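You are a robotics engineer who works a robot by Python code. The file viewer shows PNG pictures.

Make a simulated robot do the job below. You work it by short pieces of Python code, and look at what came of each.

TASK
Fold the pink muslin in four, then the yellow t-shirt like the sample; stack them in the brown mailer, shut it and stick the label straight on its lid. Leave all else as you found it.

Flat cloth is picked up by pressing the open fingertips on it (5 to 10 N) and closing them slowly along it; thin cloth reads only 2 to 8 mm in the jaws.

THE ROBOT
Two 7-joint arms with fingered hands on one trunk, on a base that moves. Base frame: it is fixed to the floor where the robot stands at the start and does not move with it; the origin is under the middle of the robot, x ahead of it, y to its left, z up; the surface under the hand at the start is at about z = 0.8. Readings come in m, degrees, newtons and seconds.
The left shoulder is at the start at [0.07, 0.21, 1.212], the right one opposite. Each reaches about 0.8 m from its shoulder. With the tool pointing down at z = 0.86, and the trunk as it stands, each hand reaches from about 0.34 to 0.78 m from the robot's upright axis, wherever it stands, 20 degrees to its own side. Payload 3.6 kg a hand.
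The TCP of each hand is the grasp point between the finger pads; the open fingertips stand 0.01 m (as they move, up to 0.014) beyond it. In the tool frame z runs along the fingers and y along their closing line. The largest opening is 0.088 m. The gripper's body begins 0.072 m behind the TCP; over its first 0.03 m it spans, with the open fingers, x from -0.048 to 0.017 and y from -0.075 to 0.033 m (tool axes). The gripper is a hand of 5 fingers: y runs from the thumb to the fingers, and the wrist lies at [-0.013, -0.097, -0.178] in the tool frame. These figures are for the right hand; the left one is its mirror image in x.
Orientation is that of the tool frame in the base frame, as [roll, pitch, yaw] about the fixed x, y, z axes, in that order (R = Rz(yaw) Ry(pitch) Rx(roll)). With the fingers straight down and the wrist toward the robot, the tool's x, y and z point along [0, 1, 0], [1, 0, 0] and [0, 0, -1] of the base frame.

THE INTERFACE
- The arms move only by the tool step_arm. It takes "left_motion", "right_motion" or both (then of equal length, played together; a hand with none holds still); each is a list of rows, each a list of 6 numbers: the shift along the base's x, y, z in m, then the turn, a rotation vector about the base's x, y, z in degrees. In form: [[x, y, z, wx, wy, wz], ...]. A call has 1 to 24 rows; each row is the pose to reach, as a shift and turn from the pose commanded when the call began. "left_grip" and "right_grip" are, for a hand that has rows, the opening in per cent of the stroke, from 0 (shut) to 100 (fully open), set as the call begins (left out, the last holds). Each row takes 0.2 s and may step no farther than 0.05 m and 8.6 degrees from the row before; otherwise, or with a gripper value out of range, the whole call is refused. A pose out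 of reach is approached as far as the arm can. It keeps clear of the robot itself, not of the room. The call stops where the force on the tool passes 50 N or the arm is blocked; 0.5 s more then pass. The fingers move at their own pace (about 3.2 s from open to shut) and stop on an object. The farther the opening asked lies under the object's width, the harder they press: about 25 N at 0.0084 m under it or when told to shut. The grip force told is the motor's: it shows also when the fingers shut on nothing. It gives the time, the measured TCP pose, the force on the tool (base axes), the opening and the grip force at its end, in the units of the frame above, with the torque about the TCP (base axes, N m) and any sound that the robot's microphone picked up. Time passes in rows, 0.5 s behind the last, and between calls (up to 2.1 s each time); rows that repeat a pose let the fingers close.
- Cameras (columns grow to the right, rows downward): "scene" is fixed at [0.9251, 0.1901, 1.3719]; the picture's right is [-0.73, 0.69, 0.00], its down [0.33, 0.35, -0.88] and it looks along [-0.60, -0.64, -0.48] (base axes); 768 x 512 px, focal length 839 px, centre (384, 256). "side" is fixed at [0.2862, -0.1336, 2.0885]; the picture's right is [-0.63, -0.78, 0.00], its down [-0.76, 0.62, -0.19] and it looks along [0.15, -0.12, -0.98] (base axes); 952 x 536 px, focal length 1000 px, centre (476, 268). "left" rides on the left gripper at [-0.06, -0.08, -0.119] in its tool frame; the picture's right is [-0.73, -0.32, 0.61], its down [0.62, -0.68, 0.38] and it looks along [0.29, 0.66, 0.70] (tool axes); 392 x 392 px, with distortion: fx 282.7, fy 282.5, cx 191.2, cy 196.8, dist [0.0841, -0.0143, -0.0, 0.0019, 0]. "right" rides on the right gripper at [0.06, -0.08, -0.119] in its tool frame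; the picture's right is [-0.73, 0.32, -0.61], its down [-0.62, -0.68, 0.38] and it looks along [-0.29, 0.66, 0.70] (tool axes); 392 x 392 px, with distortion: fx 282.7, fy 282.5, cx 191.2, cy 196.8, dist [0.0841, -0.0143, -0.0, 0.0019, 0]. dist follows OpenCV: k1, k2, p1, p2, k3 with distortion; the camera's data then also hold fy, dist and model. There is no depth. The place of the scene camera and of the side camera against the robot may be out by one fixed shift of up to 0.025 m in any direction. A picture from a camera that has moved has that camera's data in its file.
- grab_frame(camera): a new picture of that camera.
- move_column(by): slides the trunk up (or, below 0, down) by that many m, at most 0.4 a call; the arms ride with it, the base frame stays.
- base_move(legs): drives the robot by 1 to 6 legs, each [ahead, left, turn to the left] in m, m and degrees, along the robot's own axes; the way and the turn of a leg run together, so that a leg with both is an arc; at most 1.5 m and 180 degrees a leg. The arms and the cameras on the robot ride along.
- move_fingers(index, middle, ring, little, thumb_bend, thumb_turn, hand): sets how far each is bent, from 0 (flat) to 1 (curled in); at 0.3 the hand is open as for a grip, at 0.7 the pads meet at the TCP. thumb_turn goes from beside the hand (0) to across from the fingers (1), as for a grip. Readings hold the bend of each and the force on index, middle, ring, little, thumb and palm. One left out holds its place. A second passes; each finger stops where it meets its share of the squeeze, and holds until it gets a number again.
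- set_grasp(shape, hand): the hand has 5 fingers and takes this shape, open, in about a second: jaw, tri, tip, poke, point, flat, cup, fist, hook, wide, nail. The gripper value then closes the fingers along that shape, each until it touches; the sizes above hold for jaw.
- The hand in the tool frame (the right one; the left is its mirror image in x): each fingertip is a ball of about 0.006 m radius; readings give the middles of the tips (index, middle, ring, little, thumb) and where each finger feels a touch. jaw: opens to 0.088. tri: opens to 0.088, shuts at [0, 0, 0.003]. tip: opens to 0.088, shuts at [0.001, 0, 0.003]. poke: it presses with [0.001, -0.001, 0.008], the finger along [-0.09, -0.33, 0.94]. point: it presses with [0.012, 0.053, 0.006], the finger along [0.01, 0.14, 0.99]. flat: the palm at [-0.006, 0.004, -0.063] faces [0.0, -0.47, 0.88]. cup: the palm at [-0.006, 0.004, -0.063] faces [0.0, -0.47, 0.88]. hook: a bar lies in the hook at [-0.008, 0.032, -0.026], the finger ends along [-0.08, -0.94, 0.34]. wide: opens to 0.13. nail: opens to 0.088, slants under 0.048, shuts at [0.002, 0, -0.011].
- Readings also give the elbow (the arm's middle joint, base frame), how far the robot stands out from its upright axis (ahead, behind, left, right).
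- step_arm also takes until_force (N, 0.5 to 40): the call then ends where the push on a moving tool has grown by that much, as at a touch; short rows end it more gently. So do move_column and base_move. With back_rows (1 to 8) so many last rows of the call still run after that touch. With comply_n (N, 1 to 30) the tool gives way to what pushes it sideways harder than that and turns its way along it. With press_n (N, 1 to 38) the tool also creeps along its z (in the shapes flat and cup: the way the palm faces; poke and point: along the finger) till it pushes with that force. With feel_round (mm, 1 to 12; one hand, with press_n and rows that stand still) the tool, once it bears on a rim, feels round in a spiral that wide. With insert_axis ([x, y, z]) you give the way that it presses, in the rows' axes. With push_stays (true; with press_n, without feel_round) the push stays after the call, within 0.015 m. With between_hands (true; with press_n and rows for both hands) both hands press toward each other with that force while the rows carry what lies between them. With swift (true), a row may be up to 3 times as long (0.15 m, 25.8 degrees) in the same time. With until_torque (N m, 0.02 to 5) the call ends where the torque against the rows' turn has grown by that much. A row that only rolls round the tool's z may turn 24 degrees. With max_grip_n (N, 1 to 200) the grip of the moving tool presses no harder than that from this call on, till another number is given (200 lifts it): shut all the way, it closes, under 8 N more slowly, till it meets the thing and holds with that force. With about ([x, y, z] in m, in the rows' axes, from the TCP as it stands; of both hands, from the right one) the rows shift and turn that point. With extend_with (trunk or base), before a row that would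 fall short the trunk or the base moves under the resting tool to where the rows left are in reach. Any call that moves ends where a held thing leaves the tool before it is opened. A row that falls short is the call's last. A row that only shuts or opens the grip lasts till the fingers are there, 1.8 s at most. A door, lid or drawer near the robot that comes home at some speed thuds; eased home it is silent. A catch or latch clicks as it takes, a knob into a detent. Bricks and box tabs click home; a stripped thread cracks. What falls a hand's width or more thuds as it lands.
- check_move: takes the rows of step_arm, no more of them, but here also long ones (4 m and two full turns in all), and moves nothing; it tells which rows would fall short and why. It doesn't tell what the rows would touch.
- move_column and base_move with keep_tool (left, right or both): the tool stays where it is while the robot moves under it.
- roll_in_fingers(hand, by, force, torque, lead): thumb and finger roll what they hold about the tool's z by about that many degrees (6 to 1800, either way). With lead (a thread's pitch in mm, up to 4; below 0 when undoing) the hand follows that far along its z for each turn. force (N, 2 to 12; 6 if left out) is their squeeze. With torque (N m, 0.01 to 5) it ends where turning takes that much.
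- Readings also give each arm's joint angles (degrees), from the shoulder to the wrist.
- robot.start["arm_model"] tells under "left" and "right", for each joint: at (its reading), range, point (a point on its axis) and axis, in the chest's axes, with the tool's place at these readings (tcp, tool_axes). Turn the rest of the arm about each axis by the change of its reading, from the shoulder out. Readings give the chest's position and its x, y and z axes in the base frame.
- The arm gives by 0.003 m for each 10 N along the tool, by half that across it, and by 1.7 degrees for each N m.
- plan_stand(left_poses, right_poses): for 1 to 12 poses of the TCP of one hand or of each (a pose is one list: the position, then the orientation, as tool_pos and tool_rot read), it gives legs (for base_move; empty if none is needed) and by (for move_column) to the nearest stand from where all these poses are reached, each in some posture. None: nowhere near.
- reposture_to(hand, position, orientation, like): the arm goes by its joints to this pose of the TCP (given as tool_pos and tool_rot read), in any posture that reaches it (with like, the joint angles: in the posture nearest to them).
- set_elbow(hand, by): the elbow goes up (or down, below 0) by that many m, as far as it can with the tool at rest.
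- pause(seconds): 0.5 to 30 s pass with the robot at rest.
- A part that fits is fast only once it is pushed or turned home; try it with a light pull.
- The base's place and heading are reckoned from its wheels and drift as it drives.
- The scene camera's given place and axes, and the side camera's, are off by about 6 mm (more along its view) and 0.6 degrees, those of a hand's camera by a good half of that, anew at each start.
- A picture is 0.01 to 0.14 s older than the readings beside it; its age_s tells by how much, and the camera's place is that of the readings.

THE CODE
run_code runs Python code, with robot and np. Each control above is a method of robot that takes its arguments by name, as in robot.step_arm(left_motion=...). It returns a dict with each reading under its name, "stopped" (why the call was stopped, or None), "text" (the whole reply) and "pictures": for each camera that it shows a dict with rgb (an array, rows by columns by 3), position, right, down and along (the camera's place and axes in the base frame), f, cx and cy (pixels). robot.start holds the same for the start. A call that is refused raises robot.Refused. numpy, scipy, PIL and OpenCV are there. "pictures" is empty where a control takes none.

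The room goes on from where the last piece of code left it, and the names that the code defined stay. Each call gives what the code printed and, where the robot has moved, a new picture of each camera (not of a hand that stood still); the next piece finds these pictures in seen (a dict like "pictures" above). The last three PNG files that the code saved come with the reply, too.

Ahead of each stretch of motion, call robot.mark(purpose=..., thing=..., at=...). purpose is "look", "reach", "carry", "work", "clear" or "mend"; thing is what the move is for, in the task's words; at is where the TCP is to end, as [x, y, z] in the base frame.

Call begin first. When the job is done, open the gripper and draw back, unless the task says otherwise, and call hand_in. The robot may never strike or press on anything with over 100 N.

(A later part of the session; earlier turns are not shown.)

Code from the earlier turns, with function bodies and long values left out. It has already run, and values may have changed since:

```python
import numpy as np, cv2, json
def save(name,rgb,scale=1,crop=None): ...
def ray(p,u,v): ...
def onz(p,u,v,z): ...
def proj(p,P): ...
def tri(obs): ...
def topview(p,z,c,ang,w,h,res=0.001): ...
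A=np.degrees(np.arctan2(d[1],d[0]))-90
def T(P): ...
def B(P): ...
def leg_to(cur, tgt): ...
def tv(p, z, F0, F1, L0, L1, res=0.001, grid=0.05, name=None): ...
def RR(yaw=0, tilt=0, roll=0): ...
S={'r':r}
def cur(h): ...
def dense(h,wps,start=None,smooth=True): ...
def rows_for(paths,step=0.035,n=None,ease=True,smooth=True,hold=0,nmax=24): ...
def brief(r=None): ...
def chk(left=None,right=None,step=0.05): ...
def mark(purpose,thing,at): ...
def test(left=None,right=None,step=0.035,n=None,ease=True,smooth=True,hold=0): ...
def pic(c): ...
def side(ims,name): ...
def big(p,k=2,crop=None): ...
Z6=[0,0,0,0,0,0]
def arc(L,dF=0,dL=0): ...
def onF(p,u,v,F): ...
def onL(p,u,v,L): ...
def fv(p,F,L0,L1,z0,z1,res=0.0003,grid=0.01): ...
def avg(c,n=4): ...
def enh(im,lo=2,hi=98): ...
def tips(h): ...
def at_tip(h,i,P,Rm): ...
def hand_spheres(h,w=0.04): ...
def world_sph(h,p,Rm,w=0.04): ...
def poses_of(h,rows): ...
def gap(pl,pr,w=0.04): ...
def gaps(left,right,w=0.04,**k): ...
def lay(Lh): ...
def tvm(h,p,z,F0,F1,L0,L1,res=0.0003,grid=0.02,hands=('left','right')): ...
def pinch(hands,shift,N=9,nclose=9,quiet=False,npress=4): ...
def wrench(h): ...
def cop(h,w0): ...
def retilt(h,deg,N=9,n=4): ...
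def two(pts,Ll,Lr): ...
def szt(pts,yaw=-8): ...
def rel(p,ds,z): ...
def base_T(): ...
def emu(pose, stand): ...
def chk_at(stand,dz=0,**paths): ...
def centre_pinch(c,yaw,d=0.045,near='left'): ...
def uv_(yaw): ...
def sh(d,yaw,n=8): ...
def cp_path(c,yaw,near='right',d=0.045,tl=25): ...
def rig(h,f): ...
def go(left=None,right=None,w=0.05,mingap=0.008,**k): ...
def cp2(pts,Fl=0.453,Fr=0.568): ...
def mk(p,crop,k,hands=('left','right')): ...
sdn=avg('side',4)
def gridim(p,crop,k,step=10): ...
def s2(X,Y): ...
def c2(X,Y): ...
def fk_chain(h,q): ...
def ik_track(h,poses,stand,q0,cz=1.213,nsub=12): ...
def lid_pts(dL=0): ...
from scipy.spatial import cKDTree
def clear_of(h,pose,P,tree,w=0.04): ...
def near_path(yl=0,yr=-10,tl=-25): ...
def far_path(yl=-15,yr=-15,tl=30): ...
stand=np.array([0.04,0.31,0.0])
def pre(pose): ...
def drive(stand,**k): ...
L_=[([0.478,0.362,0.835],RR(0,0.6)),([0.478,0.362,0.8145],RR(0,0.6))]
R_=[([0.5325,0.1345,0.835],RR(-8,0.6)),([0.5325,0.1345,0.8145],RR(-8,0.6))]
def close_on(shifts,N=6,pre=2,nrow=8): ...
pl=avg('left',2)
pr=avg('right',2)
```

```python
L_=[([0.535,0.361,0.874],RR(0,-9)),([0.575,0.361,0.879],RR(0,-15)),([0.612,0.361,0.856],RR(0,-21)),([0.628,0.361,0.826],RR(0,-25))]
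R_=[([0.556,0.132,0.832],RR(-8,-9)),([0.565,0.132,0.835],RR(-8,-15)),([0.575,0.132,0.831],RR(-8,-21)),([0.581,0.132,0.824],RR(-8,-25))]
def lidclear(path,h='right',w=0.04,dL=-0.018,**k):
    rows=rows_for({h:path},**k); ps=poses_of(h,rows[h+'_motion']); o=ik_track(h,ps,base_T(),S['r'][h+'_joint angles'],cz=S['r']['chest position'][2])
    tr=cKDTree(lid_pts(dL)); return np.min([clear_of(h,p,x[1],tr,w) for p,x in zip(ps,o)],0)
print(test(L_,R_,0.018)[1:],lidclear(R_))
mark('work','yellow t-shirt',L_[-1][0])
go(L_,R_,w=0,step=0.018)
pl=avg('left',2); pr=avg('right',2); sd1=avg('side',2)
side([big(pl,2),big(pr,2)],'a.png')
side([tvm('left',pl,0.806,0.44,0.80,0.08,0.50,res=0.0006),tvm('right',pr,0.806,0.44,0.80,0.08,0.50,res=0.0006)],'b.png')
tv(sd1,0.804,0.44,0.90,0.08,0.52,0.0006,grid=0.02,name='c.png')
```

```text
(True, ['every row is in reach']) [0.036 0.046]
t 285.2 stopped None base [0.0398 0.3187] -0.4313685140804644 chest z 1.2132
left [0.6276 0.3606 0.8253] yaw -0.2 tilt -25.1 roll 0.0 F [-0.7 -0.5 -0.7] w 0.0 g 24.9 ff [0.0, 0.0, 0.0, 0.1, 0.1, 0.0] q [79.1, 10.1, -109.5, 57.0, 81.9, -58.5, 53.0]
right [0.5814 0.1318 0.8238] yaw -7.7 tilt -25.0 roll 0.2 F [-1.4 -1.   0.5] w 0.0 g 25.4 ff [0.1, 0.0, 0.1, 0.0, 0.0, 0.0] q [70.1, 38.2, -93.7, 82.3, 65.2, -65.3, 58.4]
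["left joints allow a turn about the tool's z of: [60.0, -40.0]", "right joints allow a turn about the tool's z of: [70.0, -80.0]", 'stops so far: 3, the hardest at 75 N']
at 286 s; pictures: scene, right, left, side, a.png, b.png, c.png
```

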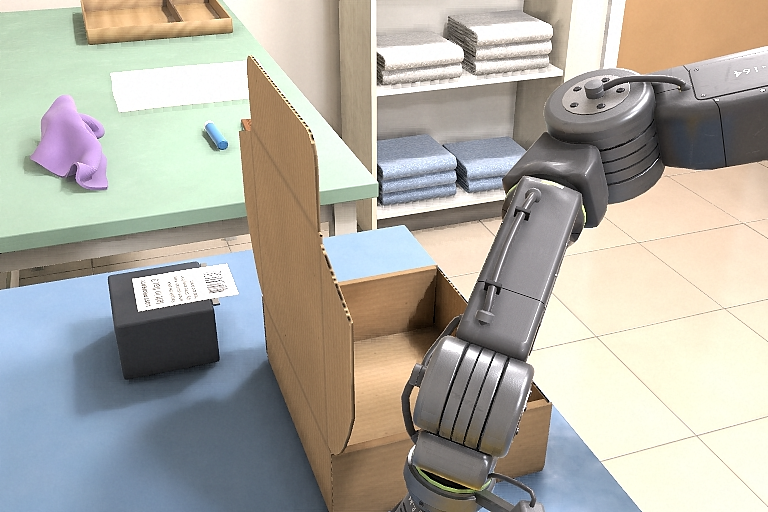

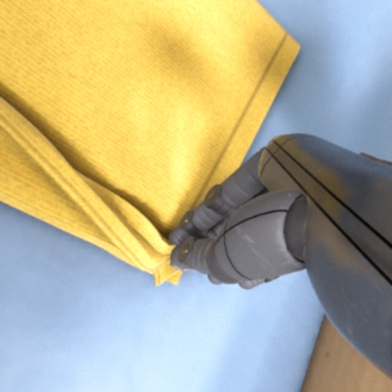

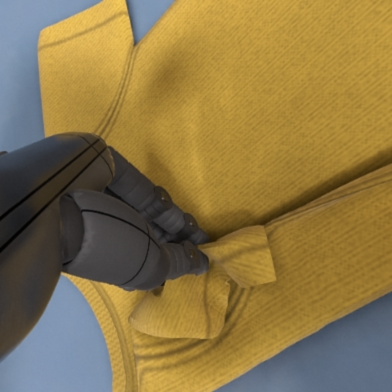

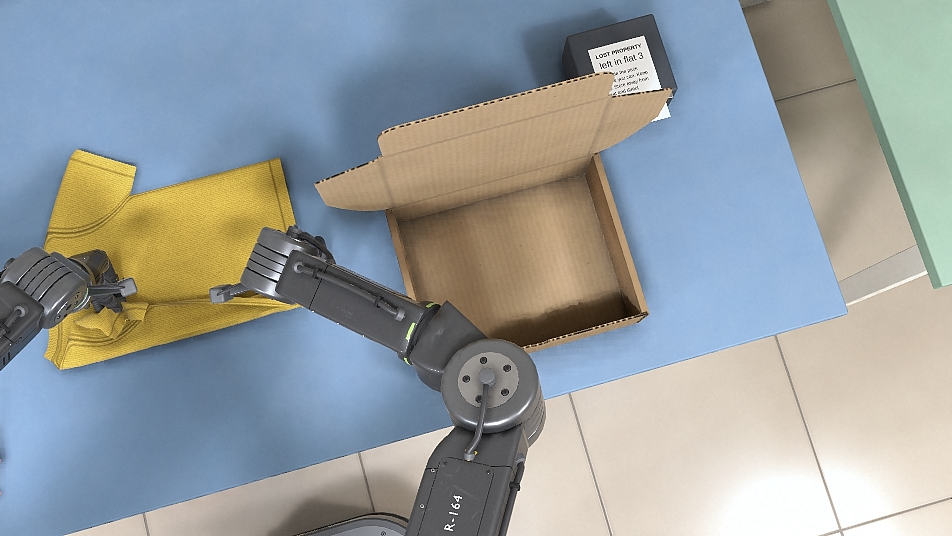

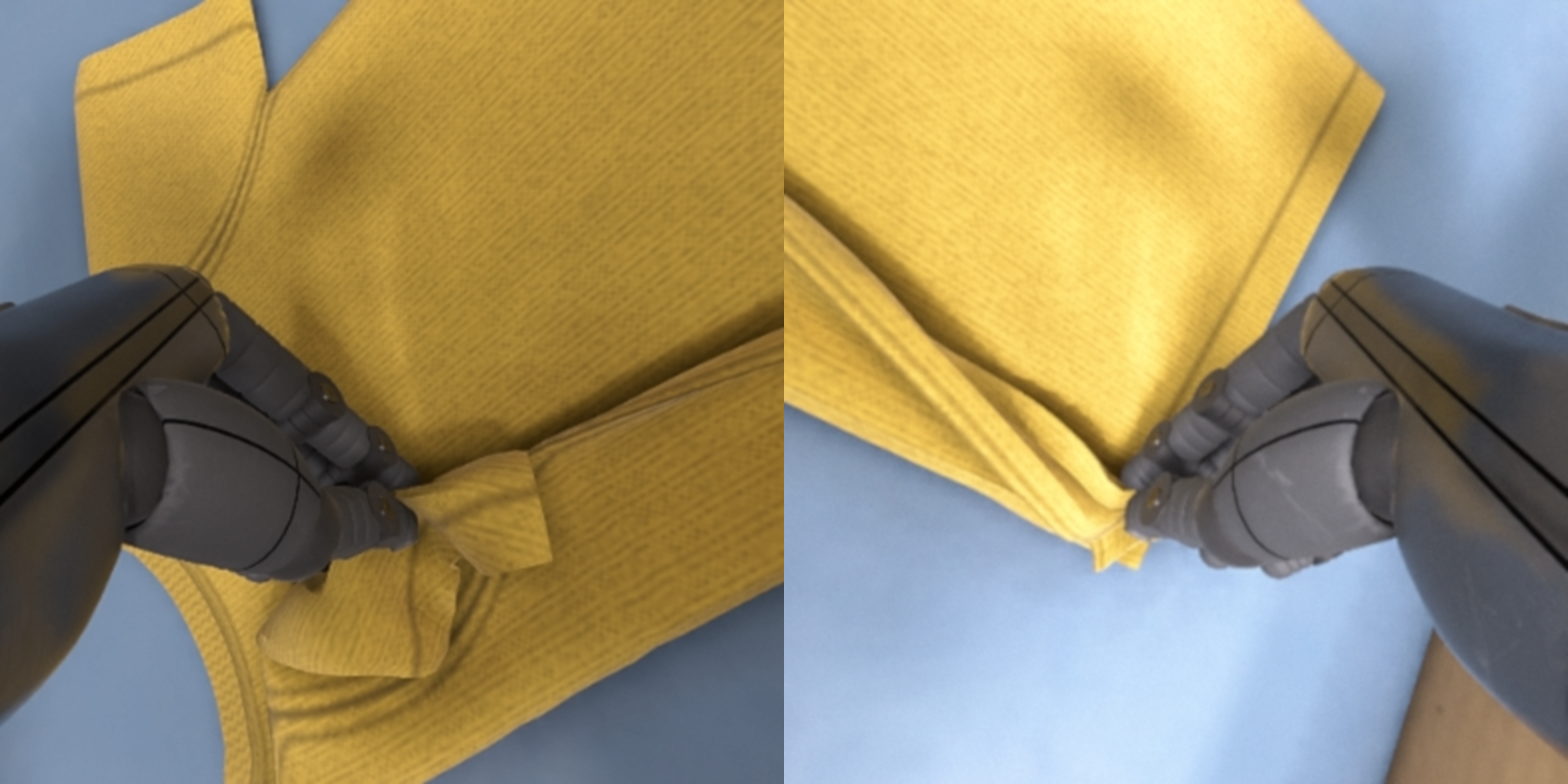

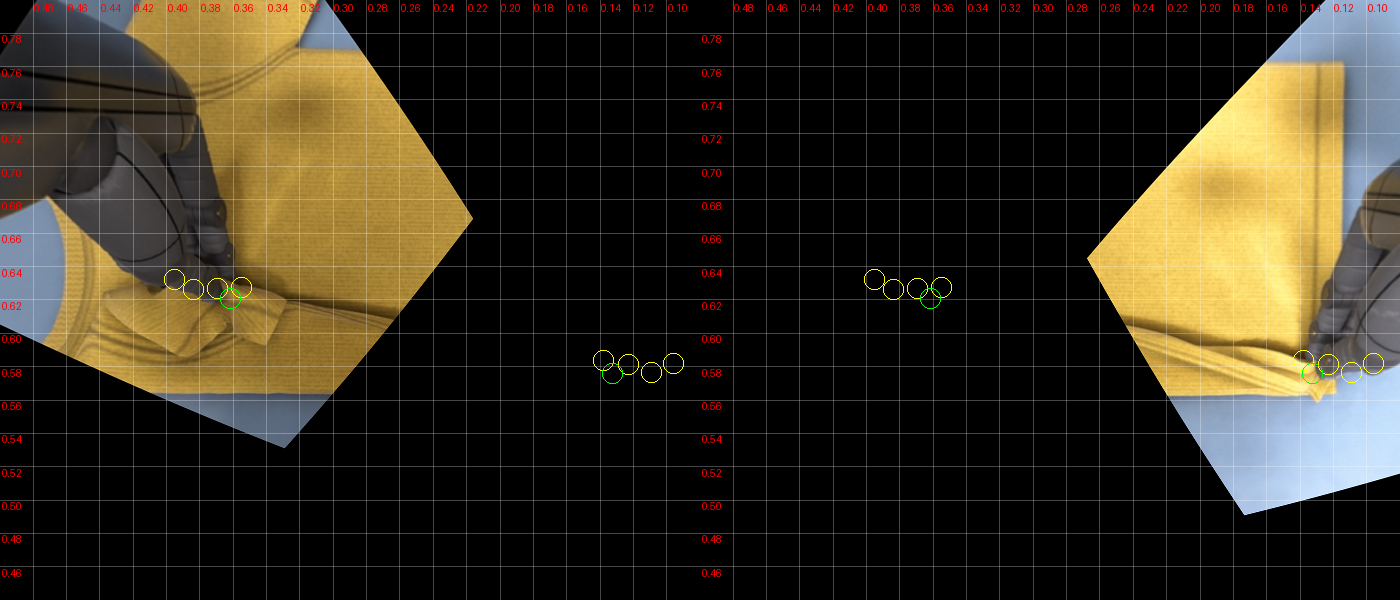

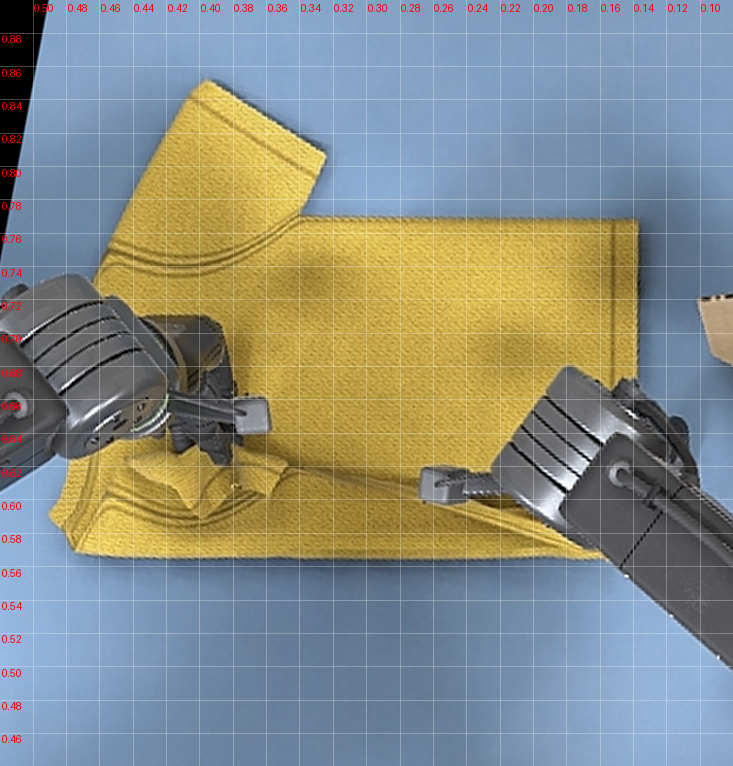

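```python
L_=[([0.636,0.361,0.826],RR(0,-21)),([0.66,0.361,0.828],RR(0,-13)),([0.665,0.361,0.85],RR(0,-6))]
R_=[([0.588,0.132,0.824],RR(-8,-21)),([0.612,0.132,0.825],RR(-8,-13)),([0.612,0.132,0.85],RR(-8,-6))]
rows,ok,t=test(L_,R_,n=7); print(ok,t,lidclear(R_))
for k in rows: rows[k]=[Z6]+rows[k]
mark('clear','yellow t-shirt',L_[-1][0])
if ok:
    S['r']=robot.step_arm(**rows,left_grip=25,right_grip=25); brief()
def look(F0=0.44,F1=0.80,L0=0.08,L1=0.50,z=0.806):
    global pl,pr,sd1
    pl=avg('left',2); pr=avg('right',2); sd1=avg('side',2)
    side([big(pl,2),big(pr,2)],'a.png')
    side([tvm('left',pl,z,F0,F1,L0,L1,res=0.0006),tvm('right',pr,z,F0,F1,L0,L1,res=0.0006)],'b.png')
    tv(sd1,z,F0,F1+0.08,L0,L1+0.03,0.0006,grid=0.02,name='c.png')
look()
```

```text
True ['every row is in reach'] [0.039 0.052]
t 290.9 stopped None base [0.0398 0.3187] -0.4313685140804644 chest z 1.2138
left [0.6649 0.3608 0.85  ] yaw 0.1 tilt -5.8 roll -0.2 F [ 0.1 -0.3 -0.1] w 0.023 g 0.1 ff [0.1, 0.0, 0.1, 0.0, 0.0, 0.0] q [84.3, 13.7, -115.9, 69.5, 59.7, -49.2, 76.4]
right [0.6116 0.1323 0.8504] yaw -7.8 tilt -6.1 roll -0.1 F [-1.4 -0.7 -0.1] w 0.0221 g 0.0 ff [0.1, 0.0, 0.0, 0.1, 0.1, 0.0] q [71.0, 41.8, -95.2, 93.1, 43.1, -61.4, 74.2]
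["left joints allow a turn about the tool's z of: [30.0, -60.0]", "right joints allow a turn about the tool's z of: [80.0, -110.0]", 'stops so far: 3, the hardest at 75 N']
at 291 s; pictures: scene, right, left, side, a.png, b.png, c.png
```

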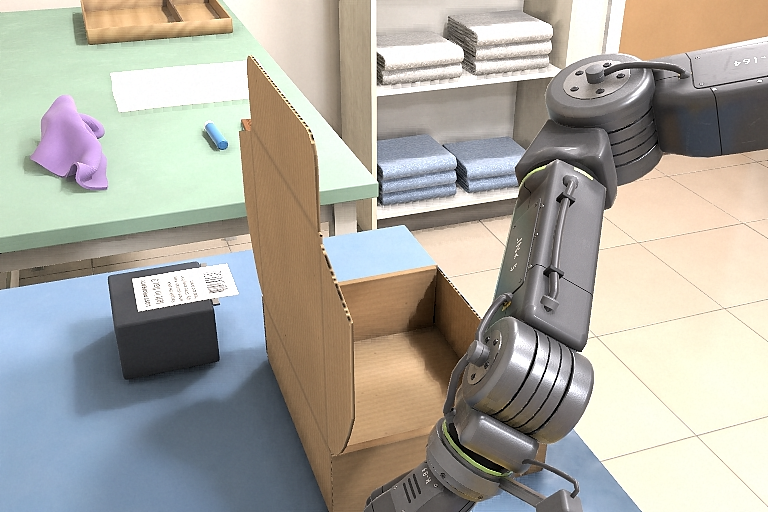

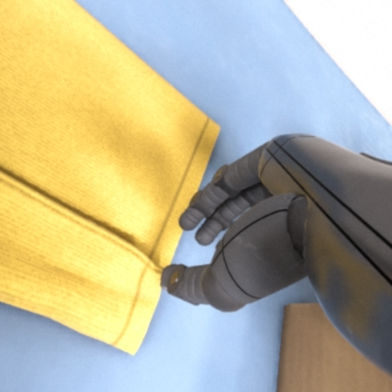

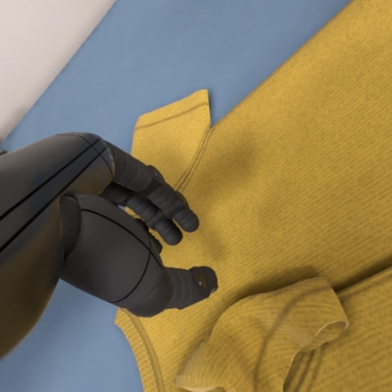

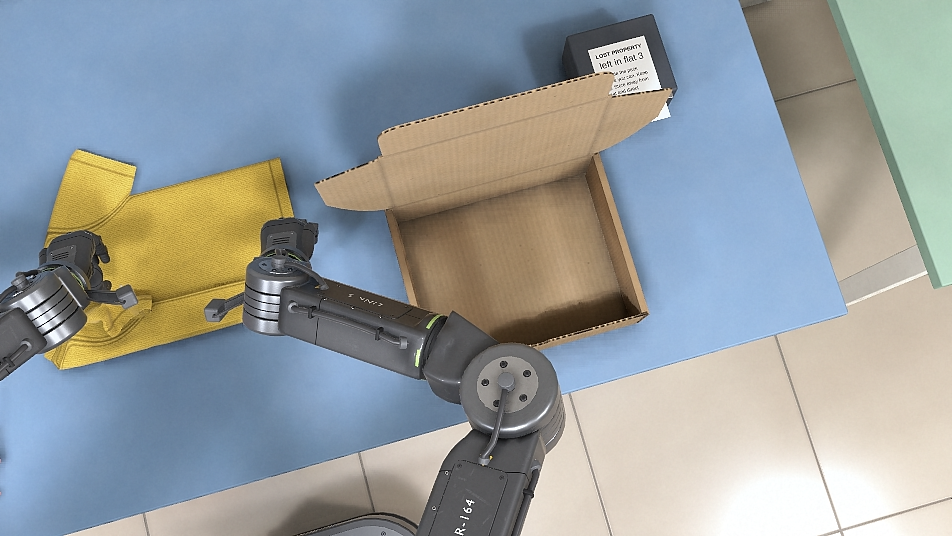

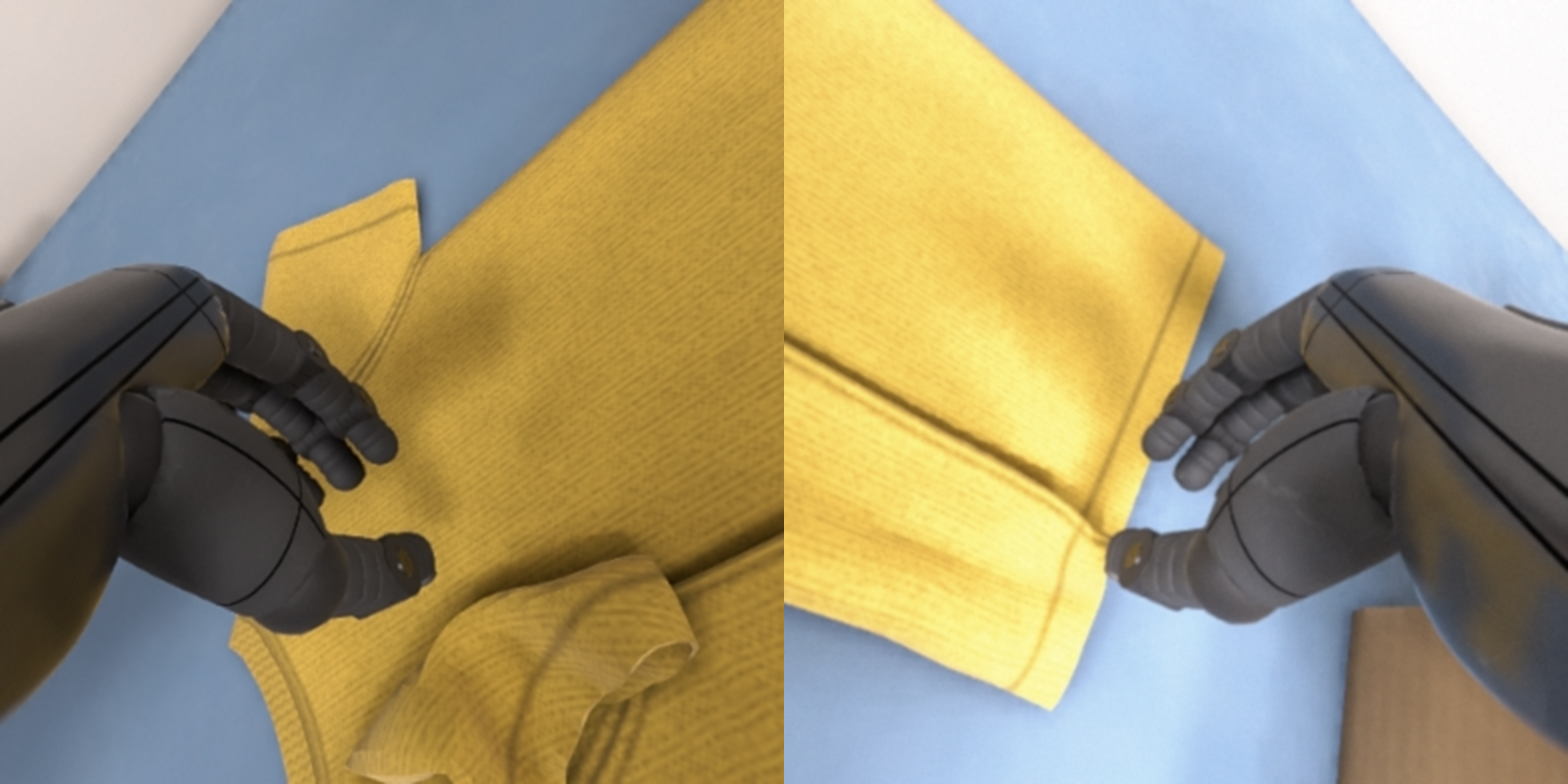

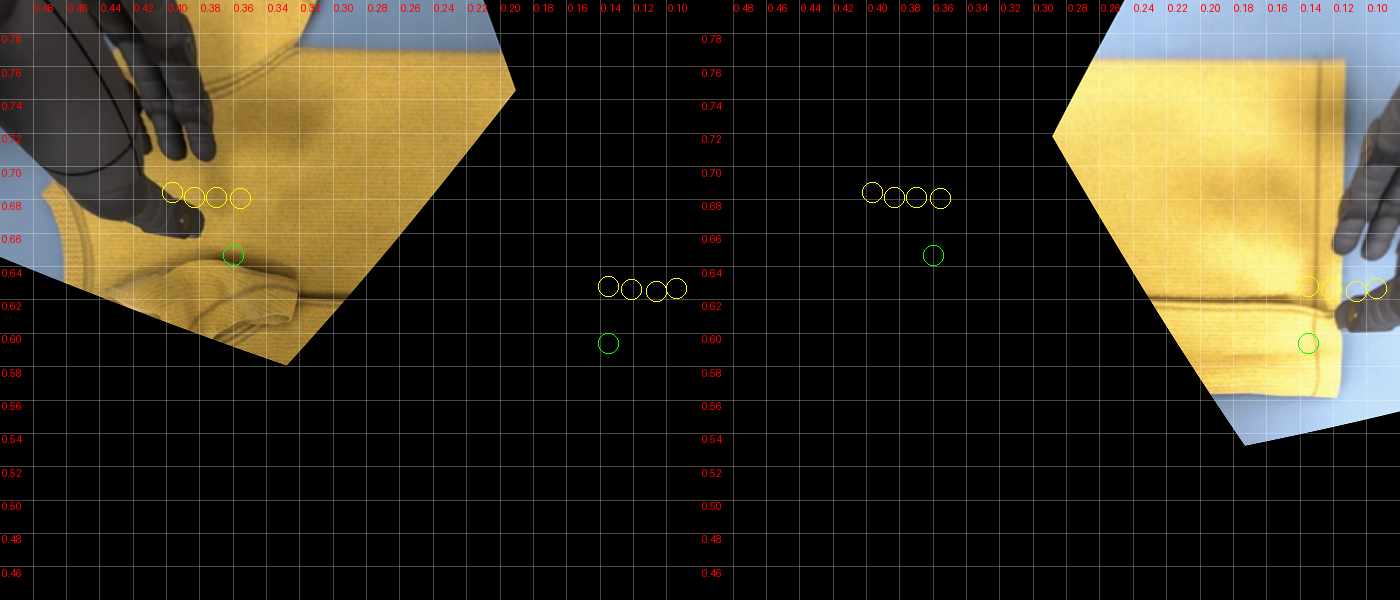

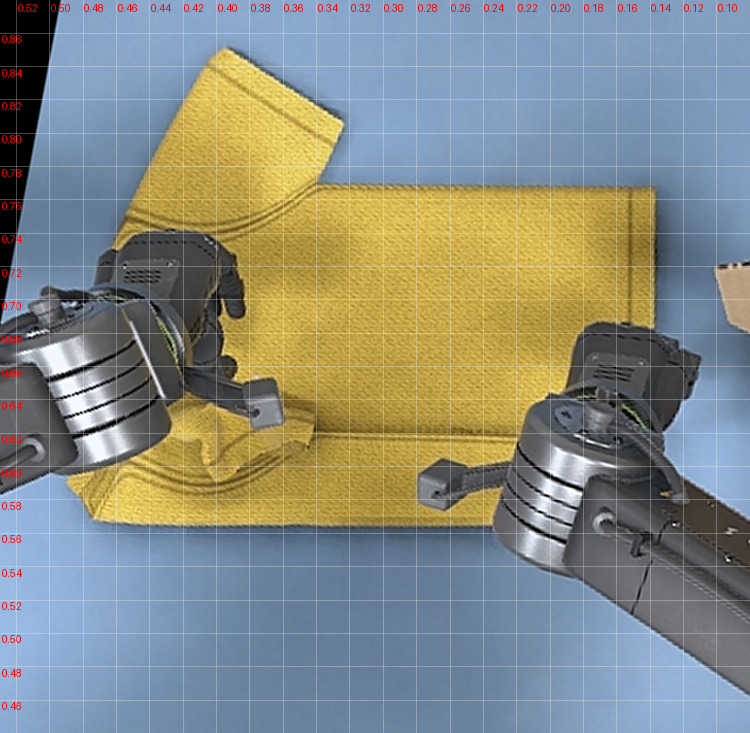

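```python
def tip_pose(tip_tool,P,R): return (np.array(P,float)-R@np.array(tip_tool),R)
th=[0,-0.0325,0.004]
Rs=RR(0,24)
L_=[tip_pose([0,-0.025,0.004],[0.61,0.375,0.856],RR(0,8)),tip_pose(th,[0.578,0.385,0.838],RR(0,20)),tip_pose(th,[0.574,0.386,0.8185],Rs)]
R_=[([0.618,0.145,0.842],RR(-8,-2)),([0.622,0.158,0.83],RR(-8,-1)),([0.622,0.16,0.8155],RR(-8,-1.5))]
print(test(L_,R_,0.025)[1:],lidclear(R_,w=0.07))
mark('work','yellow t-shirt',L_[-1][0])
go(L_,R_,w=0.06,n=9,left_grip=60,right_grip=75)
print(tips('left')[4]); pl0=pic('left')
L_=[tip_pose(th,[0.63,0.385,0.818],Rs),tip_pose(th,[0.712,0.378,0.8175],RR(0,20))]
go(L_,None,step=0.016)
look(); side([big(pl0,2),big(pl,2)],'a.png')
```

```text
(True, ['every row is in reach']) [0.066 0.094]
t 293.4 stopped None base [0.0398 0.3187] -0.4313685140804644 chest z 1.2126
left [0.6022 0.3863 0.836 ] yaw 0.3 tilt 23.8 roll 0.1 F [ 0.9 -0.4  3.3] w 0.0512 g 0.1 ff [0.0, 0.0, 0.0, 0.0, 0.0, 0.0] q [78.4, 23.5, -124.2, 99.3, 2.3, -70.9, 120.6]
right [0.622  0.1599 0.8155] yaw -8.2 tilt -1.2 roll 0.3 F [-1.  -0.5  1.3] w 0.0666 g 0.0 ff [0.1, 0.1, 0.1, 0.0, 0.0, 0.1] q [67.2, 36.1, -97.0, 88.5, 32.7, -58.9, 82.3]
["left joints allow a turn about the tool's z of: [350.0, -60.0]", "right joints allow a turn about the tool's z of: [90.0, -40.0]", 'stops so far: 3, the hardest at 75 N']
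[0.5726 0.3863 0.8205]
t 296.1 stopped None base [0.0398 0.3187] -0.4313685140804644 chest z 1.2134
left [0.7416 0.3784 0.8322] yaw -0.1 tilt 20.2 roll 0.1 F [-0.  -0.4  1.9] w 0.0512 g 0.2 ff [0.0, 0.1, 0.0, 0.0, 0.1, 0.0] q [76.0, 11.0, -118.2, 58.5, 17.2, -41.5, 105.2]
right [0.6219 0.1599 0.8154] yaw -8.2 tilt -1.2 roll 0.3 F [-0.7 -0.4  1.4] w 0.0666 g 0.2 ff [0.0, 0.0, 0.1, 0.0, 0.1, 0.0] q [67.1, 36.1, -97.0, 88.5, 32.6, -58.8, 82.4]
["left joints allow a turn about the tool's z of: [70.0, -50.0]", 'stops so far: 3, the hardest at 75 N']
at 296 s; pictures: scene, right, left, side, b.png, c.png, a.png
```

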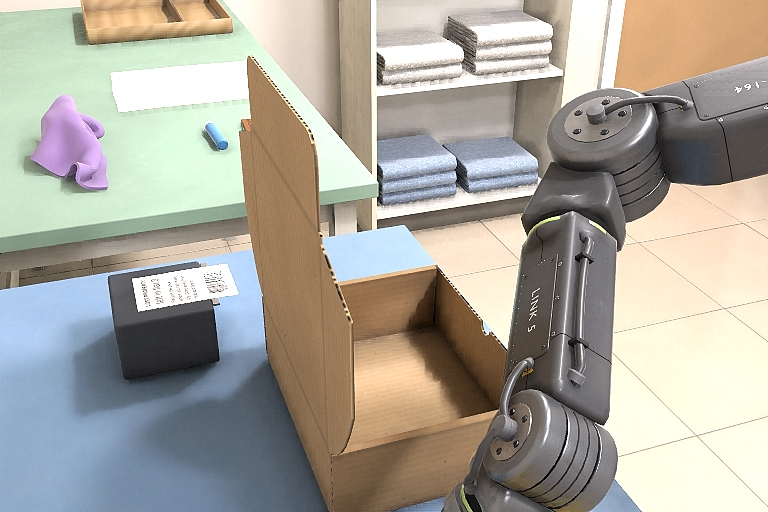

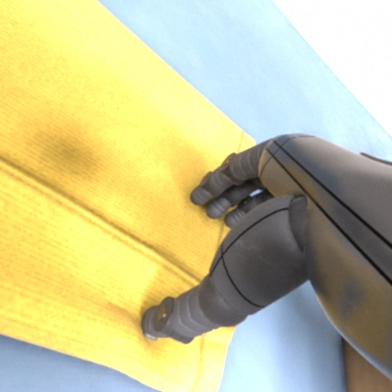

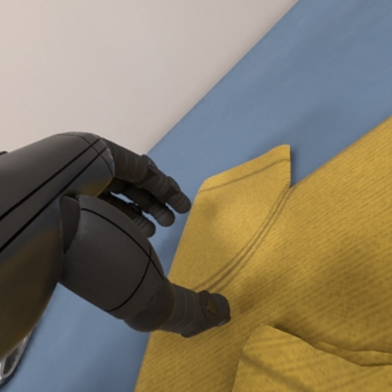

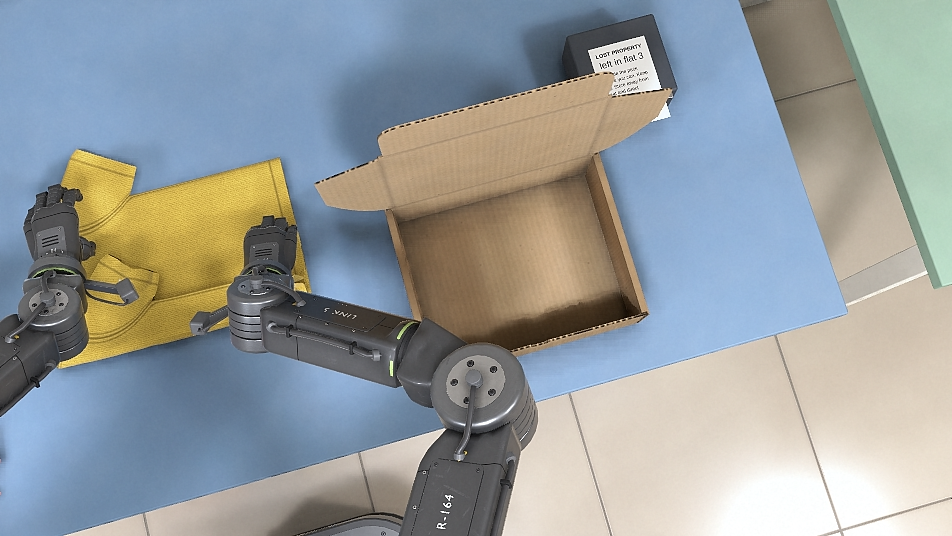

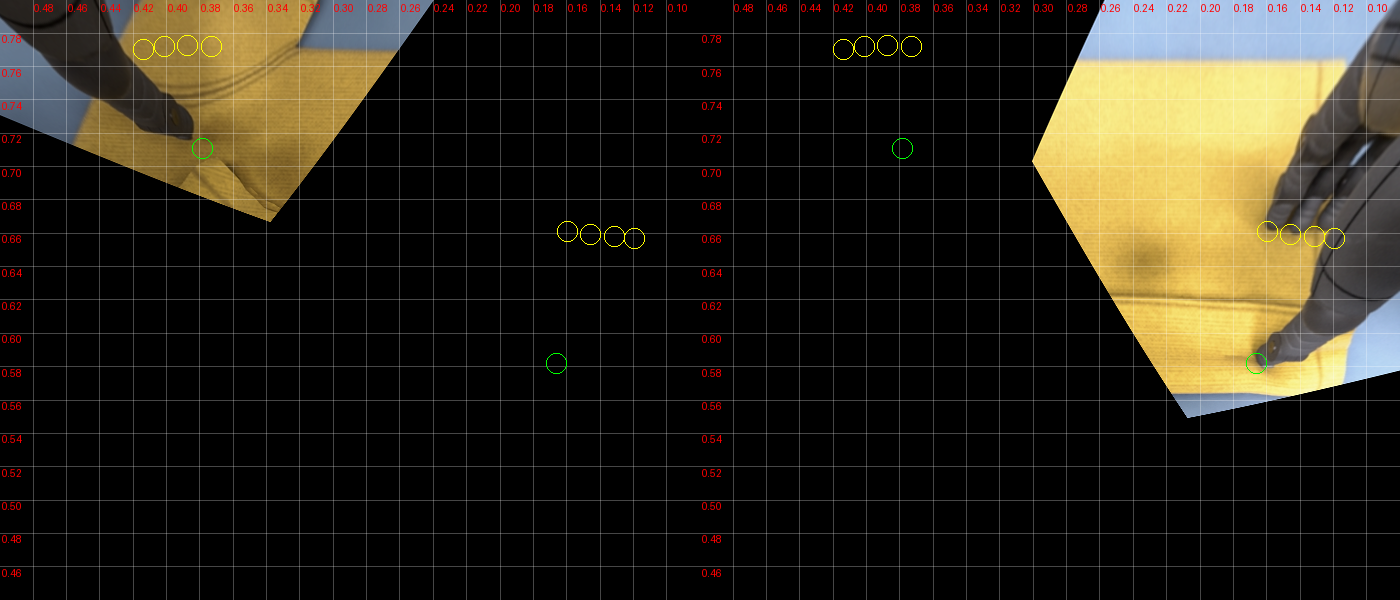

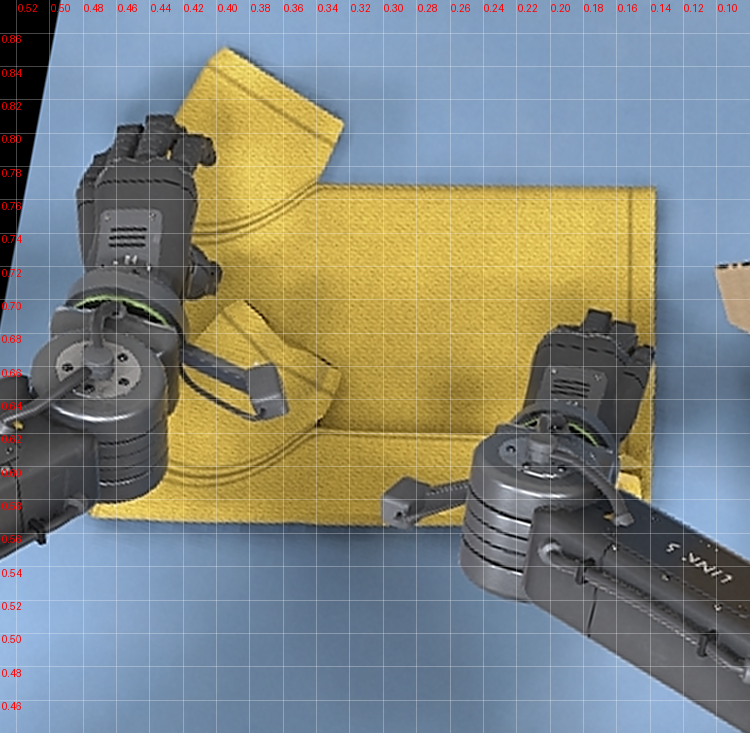

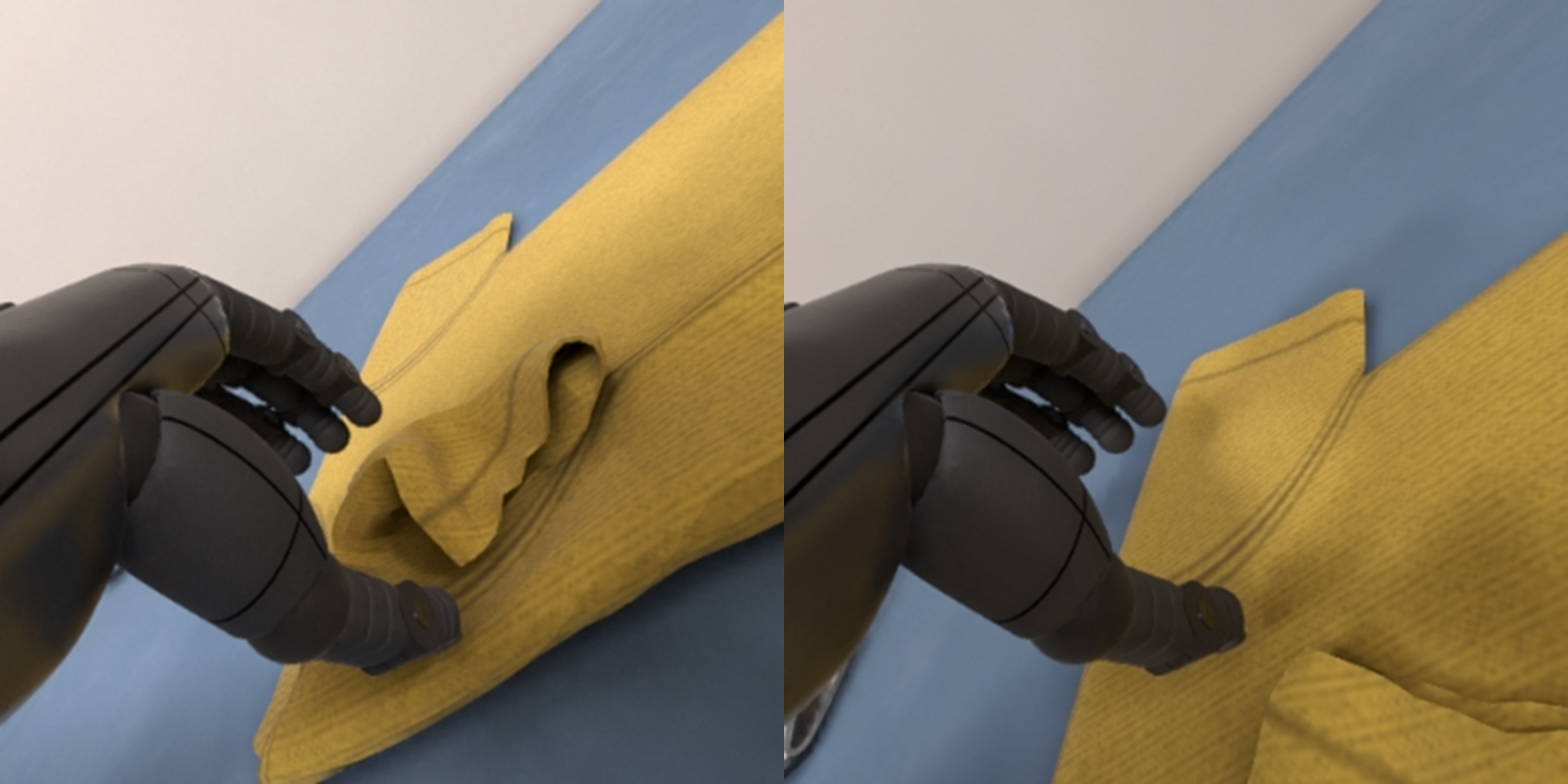

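```python
L_=[([0.72,0.38,0.852],RR(0,14)),([0.635,0.385,0.845],RR(0,2)),([0.622,0.385,0.817],RR(0,0))]
mark('work','yellow t-shirt',[0.512,0.385,0.814])
go(L_,None,step=0.03,left_grip=72,quiet=True)
S['r']=robot.step_arm(left_motion=[Z6]*3,right_motion=[Z6]*3,press_n=4.5); brief()
pL,RL=cur('left'); pR,RRr=cur('right')
go([(pL+[-0.11,0,0],RL)],[(pR+[-0.11,0,0],RRr)],w=0.07,step=0.018,press_n=4.5)
look(0.40,0.76)
```

```text
t 298.9 stopped None base [0.0398 0.3187] -0.4313685140804644 chest z 1.2136
left [0.6219 0.3846 0.8145] yaw 0.1 tilt 0.1 roll -0.2 F [ 0.2 -0.2  2. ] w 0.0624 g 0.1 ff [0.0, 0.0, 0.0, 0.0, 0.0, 0.1] q [82.0, 20.4, -120.5, 84.5, 38.2, -50.8, 96.7]
right [0.6221 0.16   0.8136] yaw -8.1 tilt -1.2 roll 0.3 F [-1.2 -1.   1.3] w 0.0662 g 0.1 ff [0.0, 0.0, 0.1, 0.0, 0.0, 0.0] q [66.9, 35.9, -97.0, 88.1, 32.5, -58.6, 82.4]
["left joints allow a turn about the tool's z of: [40.0, -80.0]", "right joints allow a turn about the tool's z of: [90.0, -40.0]", 'stops so far: 3, the hardest at 75 N']
t 301.3 stopped None base [0.0398 0.3187] -0.4313685140804644 chest z 1.2137
left [0.5118 0.3848 0.8126] yaw 0.1 tilt -0.0 roll -0.1 F [ 1.4 -0.3  4.7] w 0.0621 g 0.0 ff [0.0, 0.0, 0.1, 0.0, 0.0, 0.0] q [78.4, 27.6, -120.1, 108.9, 25.3, -67.6, 108.9]
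right [0.5124 0.1605 0.8122] yaw -8.2 tilt -1.0 roll 0.3 F [ 0.3 -1.   4. ] w 0.0646 g 0.0 ff [0.0, 0.0, 0.0, 0.0, 0.1, 0.1] q [60.0, 46.0, -97.4, 112.9, 20.2, -70.7, 93.6]
["left joints allow a turn about the tool's z of: [190.0, -100.0]", "right joints allow a turn about the tool's z of: [100.0, -60.0]", 'stops so far: 3, the hardest at 75 N']
at 301 s; pictures: scene, right, left, side, a.png, b.png, c.png
```

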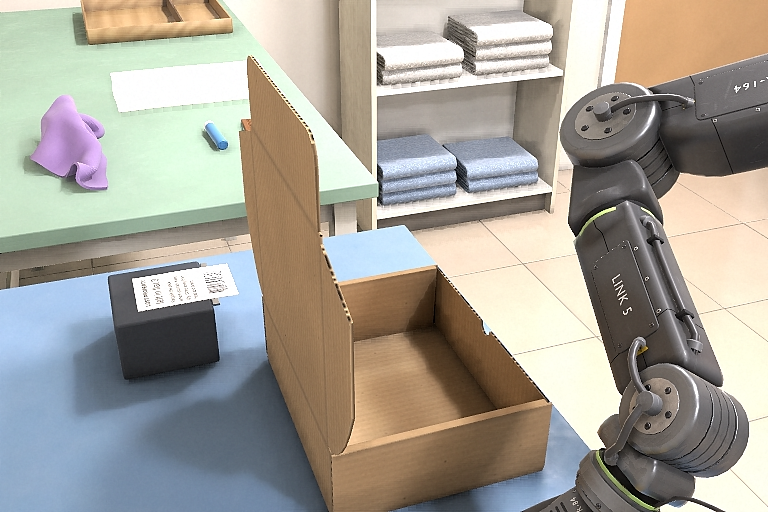

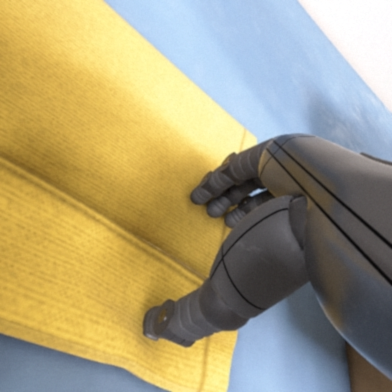

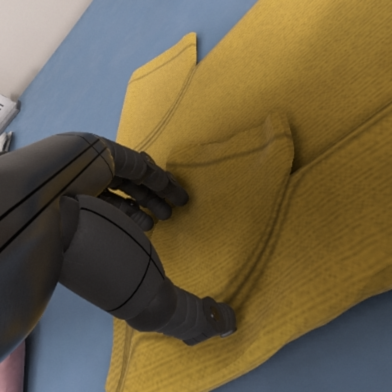

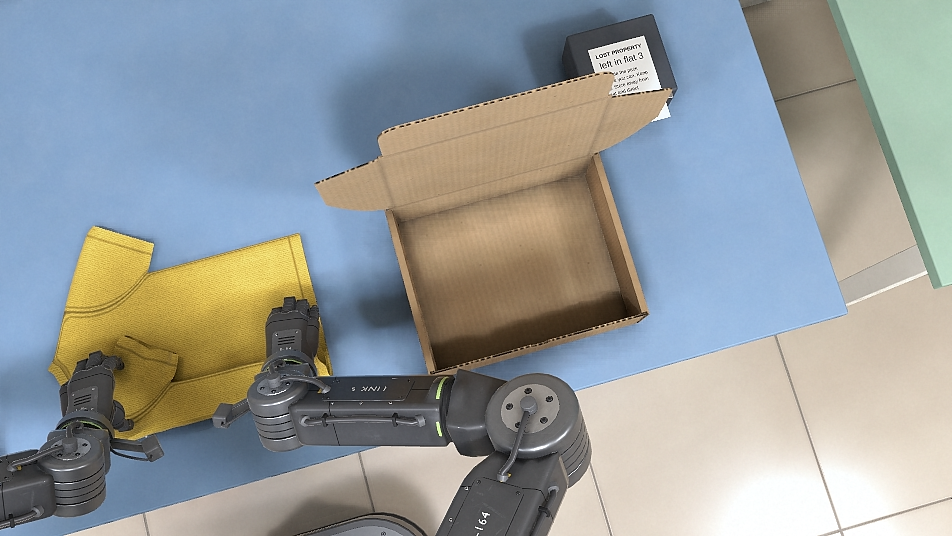

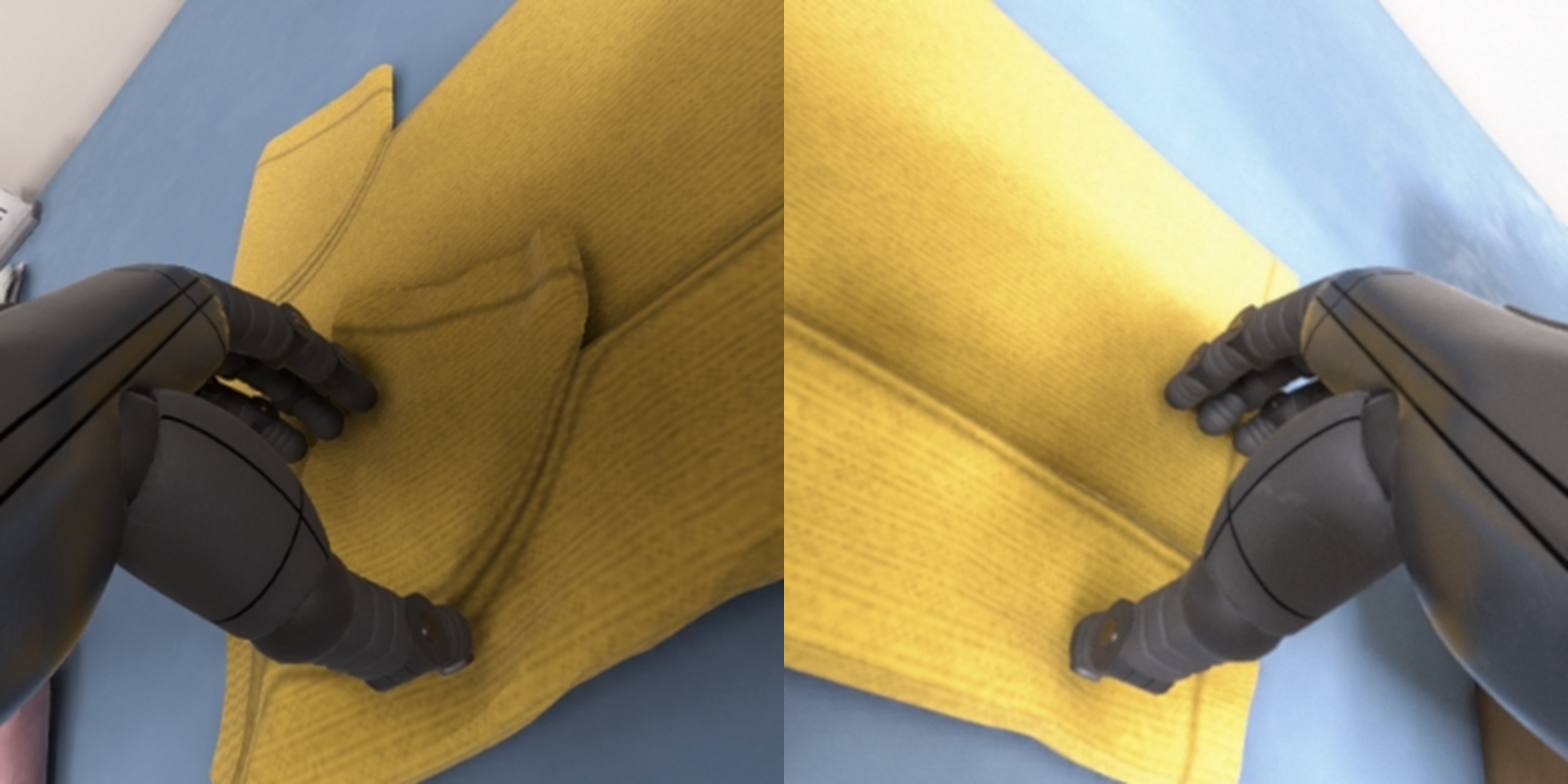

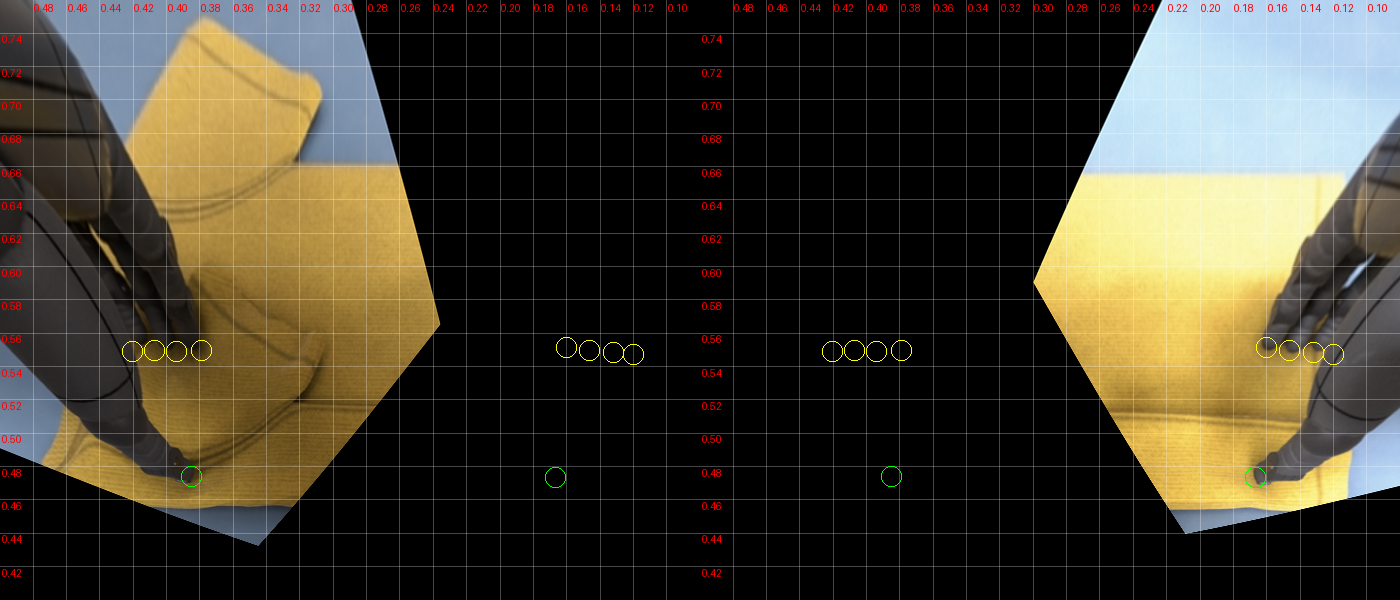

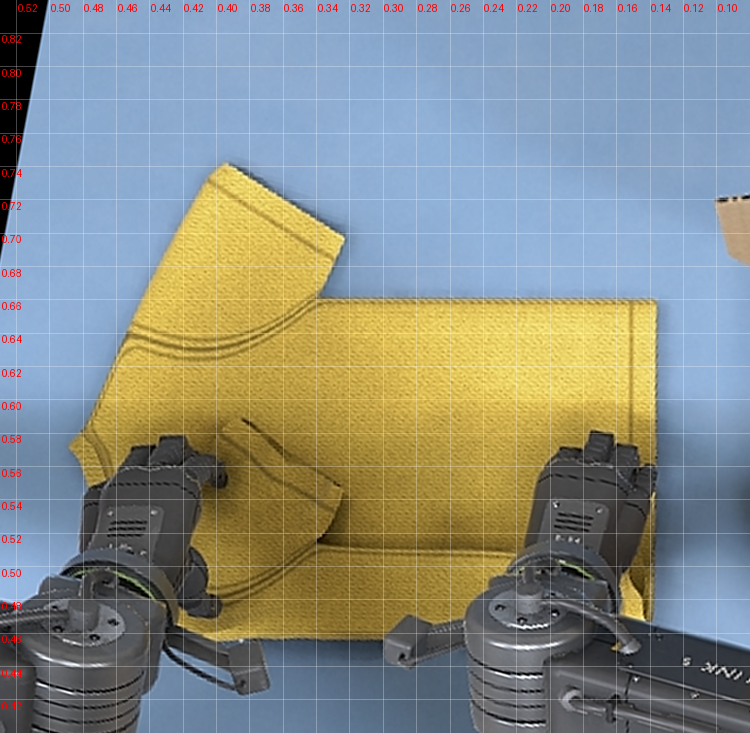

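```python
pL,RL=cur('left'); pR,RRr=cur('right')
L_=[([pL[0]+0.003,pL[1],0.84],RR(0,0)),([0.67,0.363,0.845],RR(0,0.6)),([0.691,0.36,0.832],RR(0,0.6)),([0.691,0.36,0.813],RR(0,0.6))]
R_=[([pR[0]+0.003,pR[1],0.84],RR(-8,0)),([0.615,0.14,0.843],RR(-8,0.6)),([0.6305,0.137,0.832],RR(-8,0.6)),([0.6305,0.137,0.813],RR(-8,0.6))]
print(test(L_,R_,0.03)[1:],lidclear(R_))
Lf=[([0.691,0.36,0.813],RR(0,0.6)),([0.64,0.36,0.874],RR(0,9)),([0.545,0.36,0.828],RR(0,25)),([0.51,0.36,0.83],RR(0,12))]
Rf=[([0.6305,0.137,0.813],RR(-8,0.6)),([0.61,0.135,0.83],RR(-8,9)),([0.595,0.135,0.824],RR(-8,25)),([0.565,0.135,0.826],RR(-8,12))]
print(chk_at(base_T(),left=Lf,right=Rf))
mark('reach','yellow t-shirt',L_[-1][0])
rows,ok,t=test(L_,R_,0.03)
for k in rows: rows[k]=rows[k][1:]
if ok and min(lidclear(R_))>0.015:
    S['r']=robot.step_arm(**rows,left_grip=40,right_grip=28)
    S['r']=robot.step_arm(left_motion=[Z6]*4,right_motion=[Z6]*4,press_n=6); brief()
look(0.44,0.78)
```

```text
(True, ['every row is in reach']) [0.057 0.084]
['every row is in reach']
t 305.1 stopped None base [0.0398 0.3187] -0.4313685140804644 chest z 1.2146
left [0.6906 0.3596 0.8114] yaw -0.0 tilt 0.5 roll 0.1 F [ 0.1 -0.7  7.5] w 0.0346 g 0.0 ff [0.0, 0.0, 0.1, 0.1, 0.1, 0.1] q [77.0, 9.5, -115.3, 58.4, 49.3, -43.4, 79.5]
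right [0.6293 0.1361 0.8114] yaw -8.1 tilt 0.1 roll -0.1 F [-0.4 -0.8  7. ] w 0.0234 g 0.1 ff [0.0, 0.0, 0.0, 0.0, 0.0, 0.0] q [64.2, 38.1, -93.7, 86.5, 30.6, -56.4, 79.0]
["left joints allow a turn about the tool's z of: [20.0, -50.0]", "right joints allow a turn about the tool's z of: [90.0, -40.0]", 'stops so far: 3, the hardest at 75 N']
at 305 s; pictures: scene, right, left, side, a.png, b.png, c.png
```

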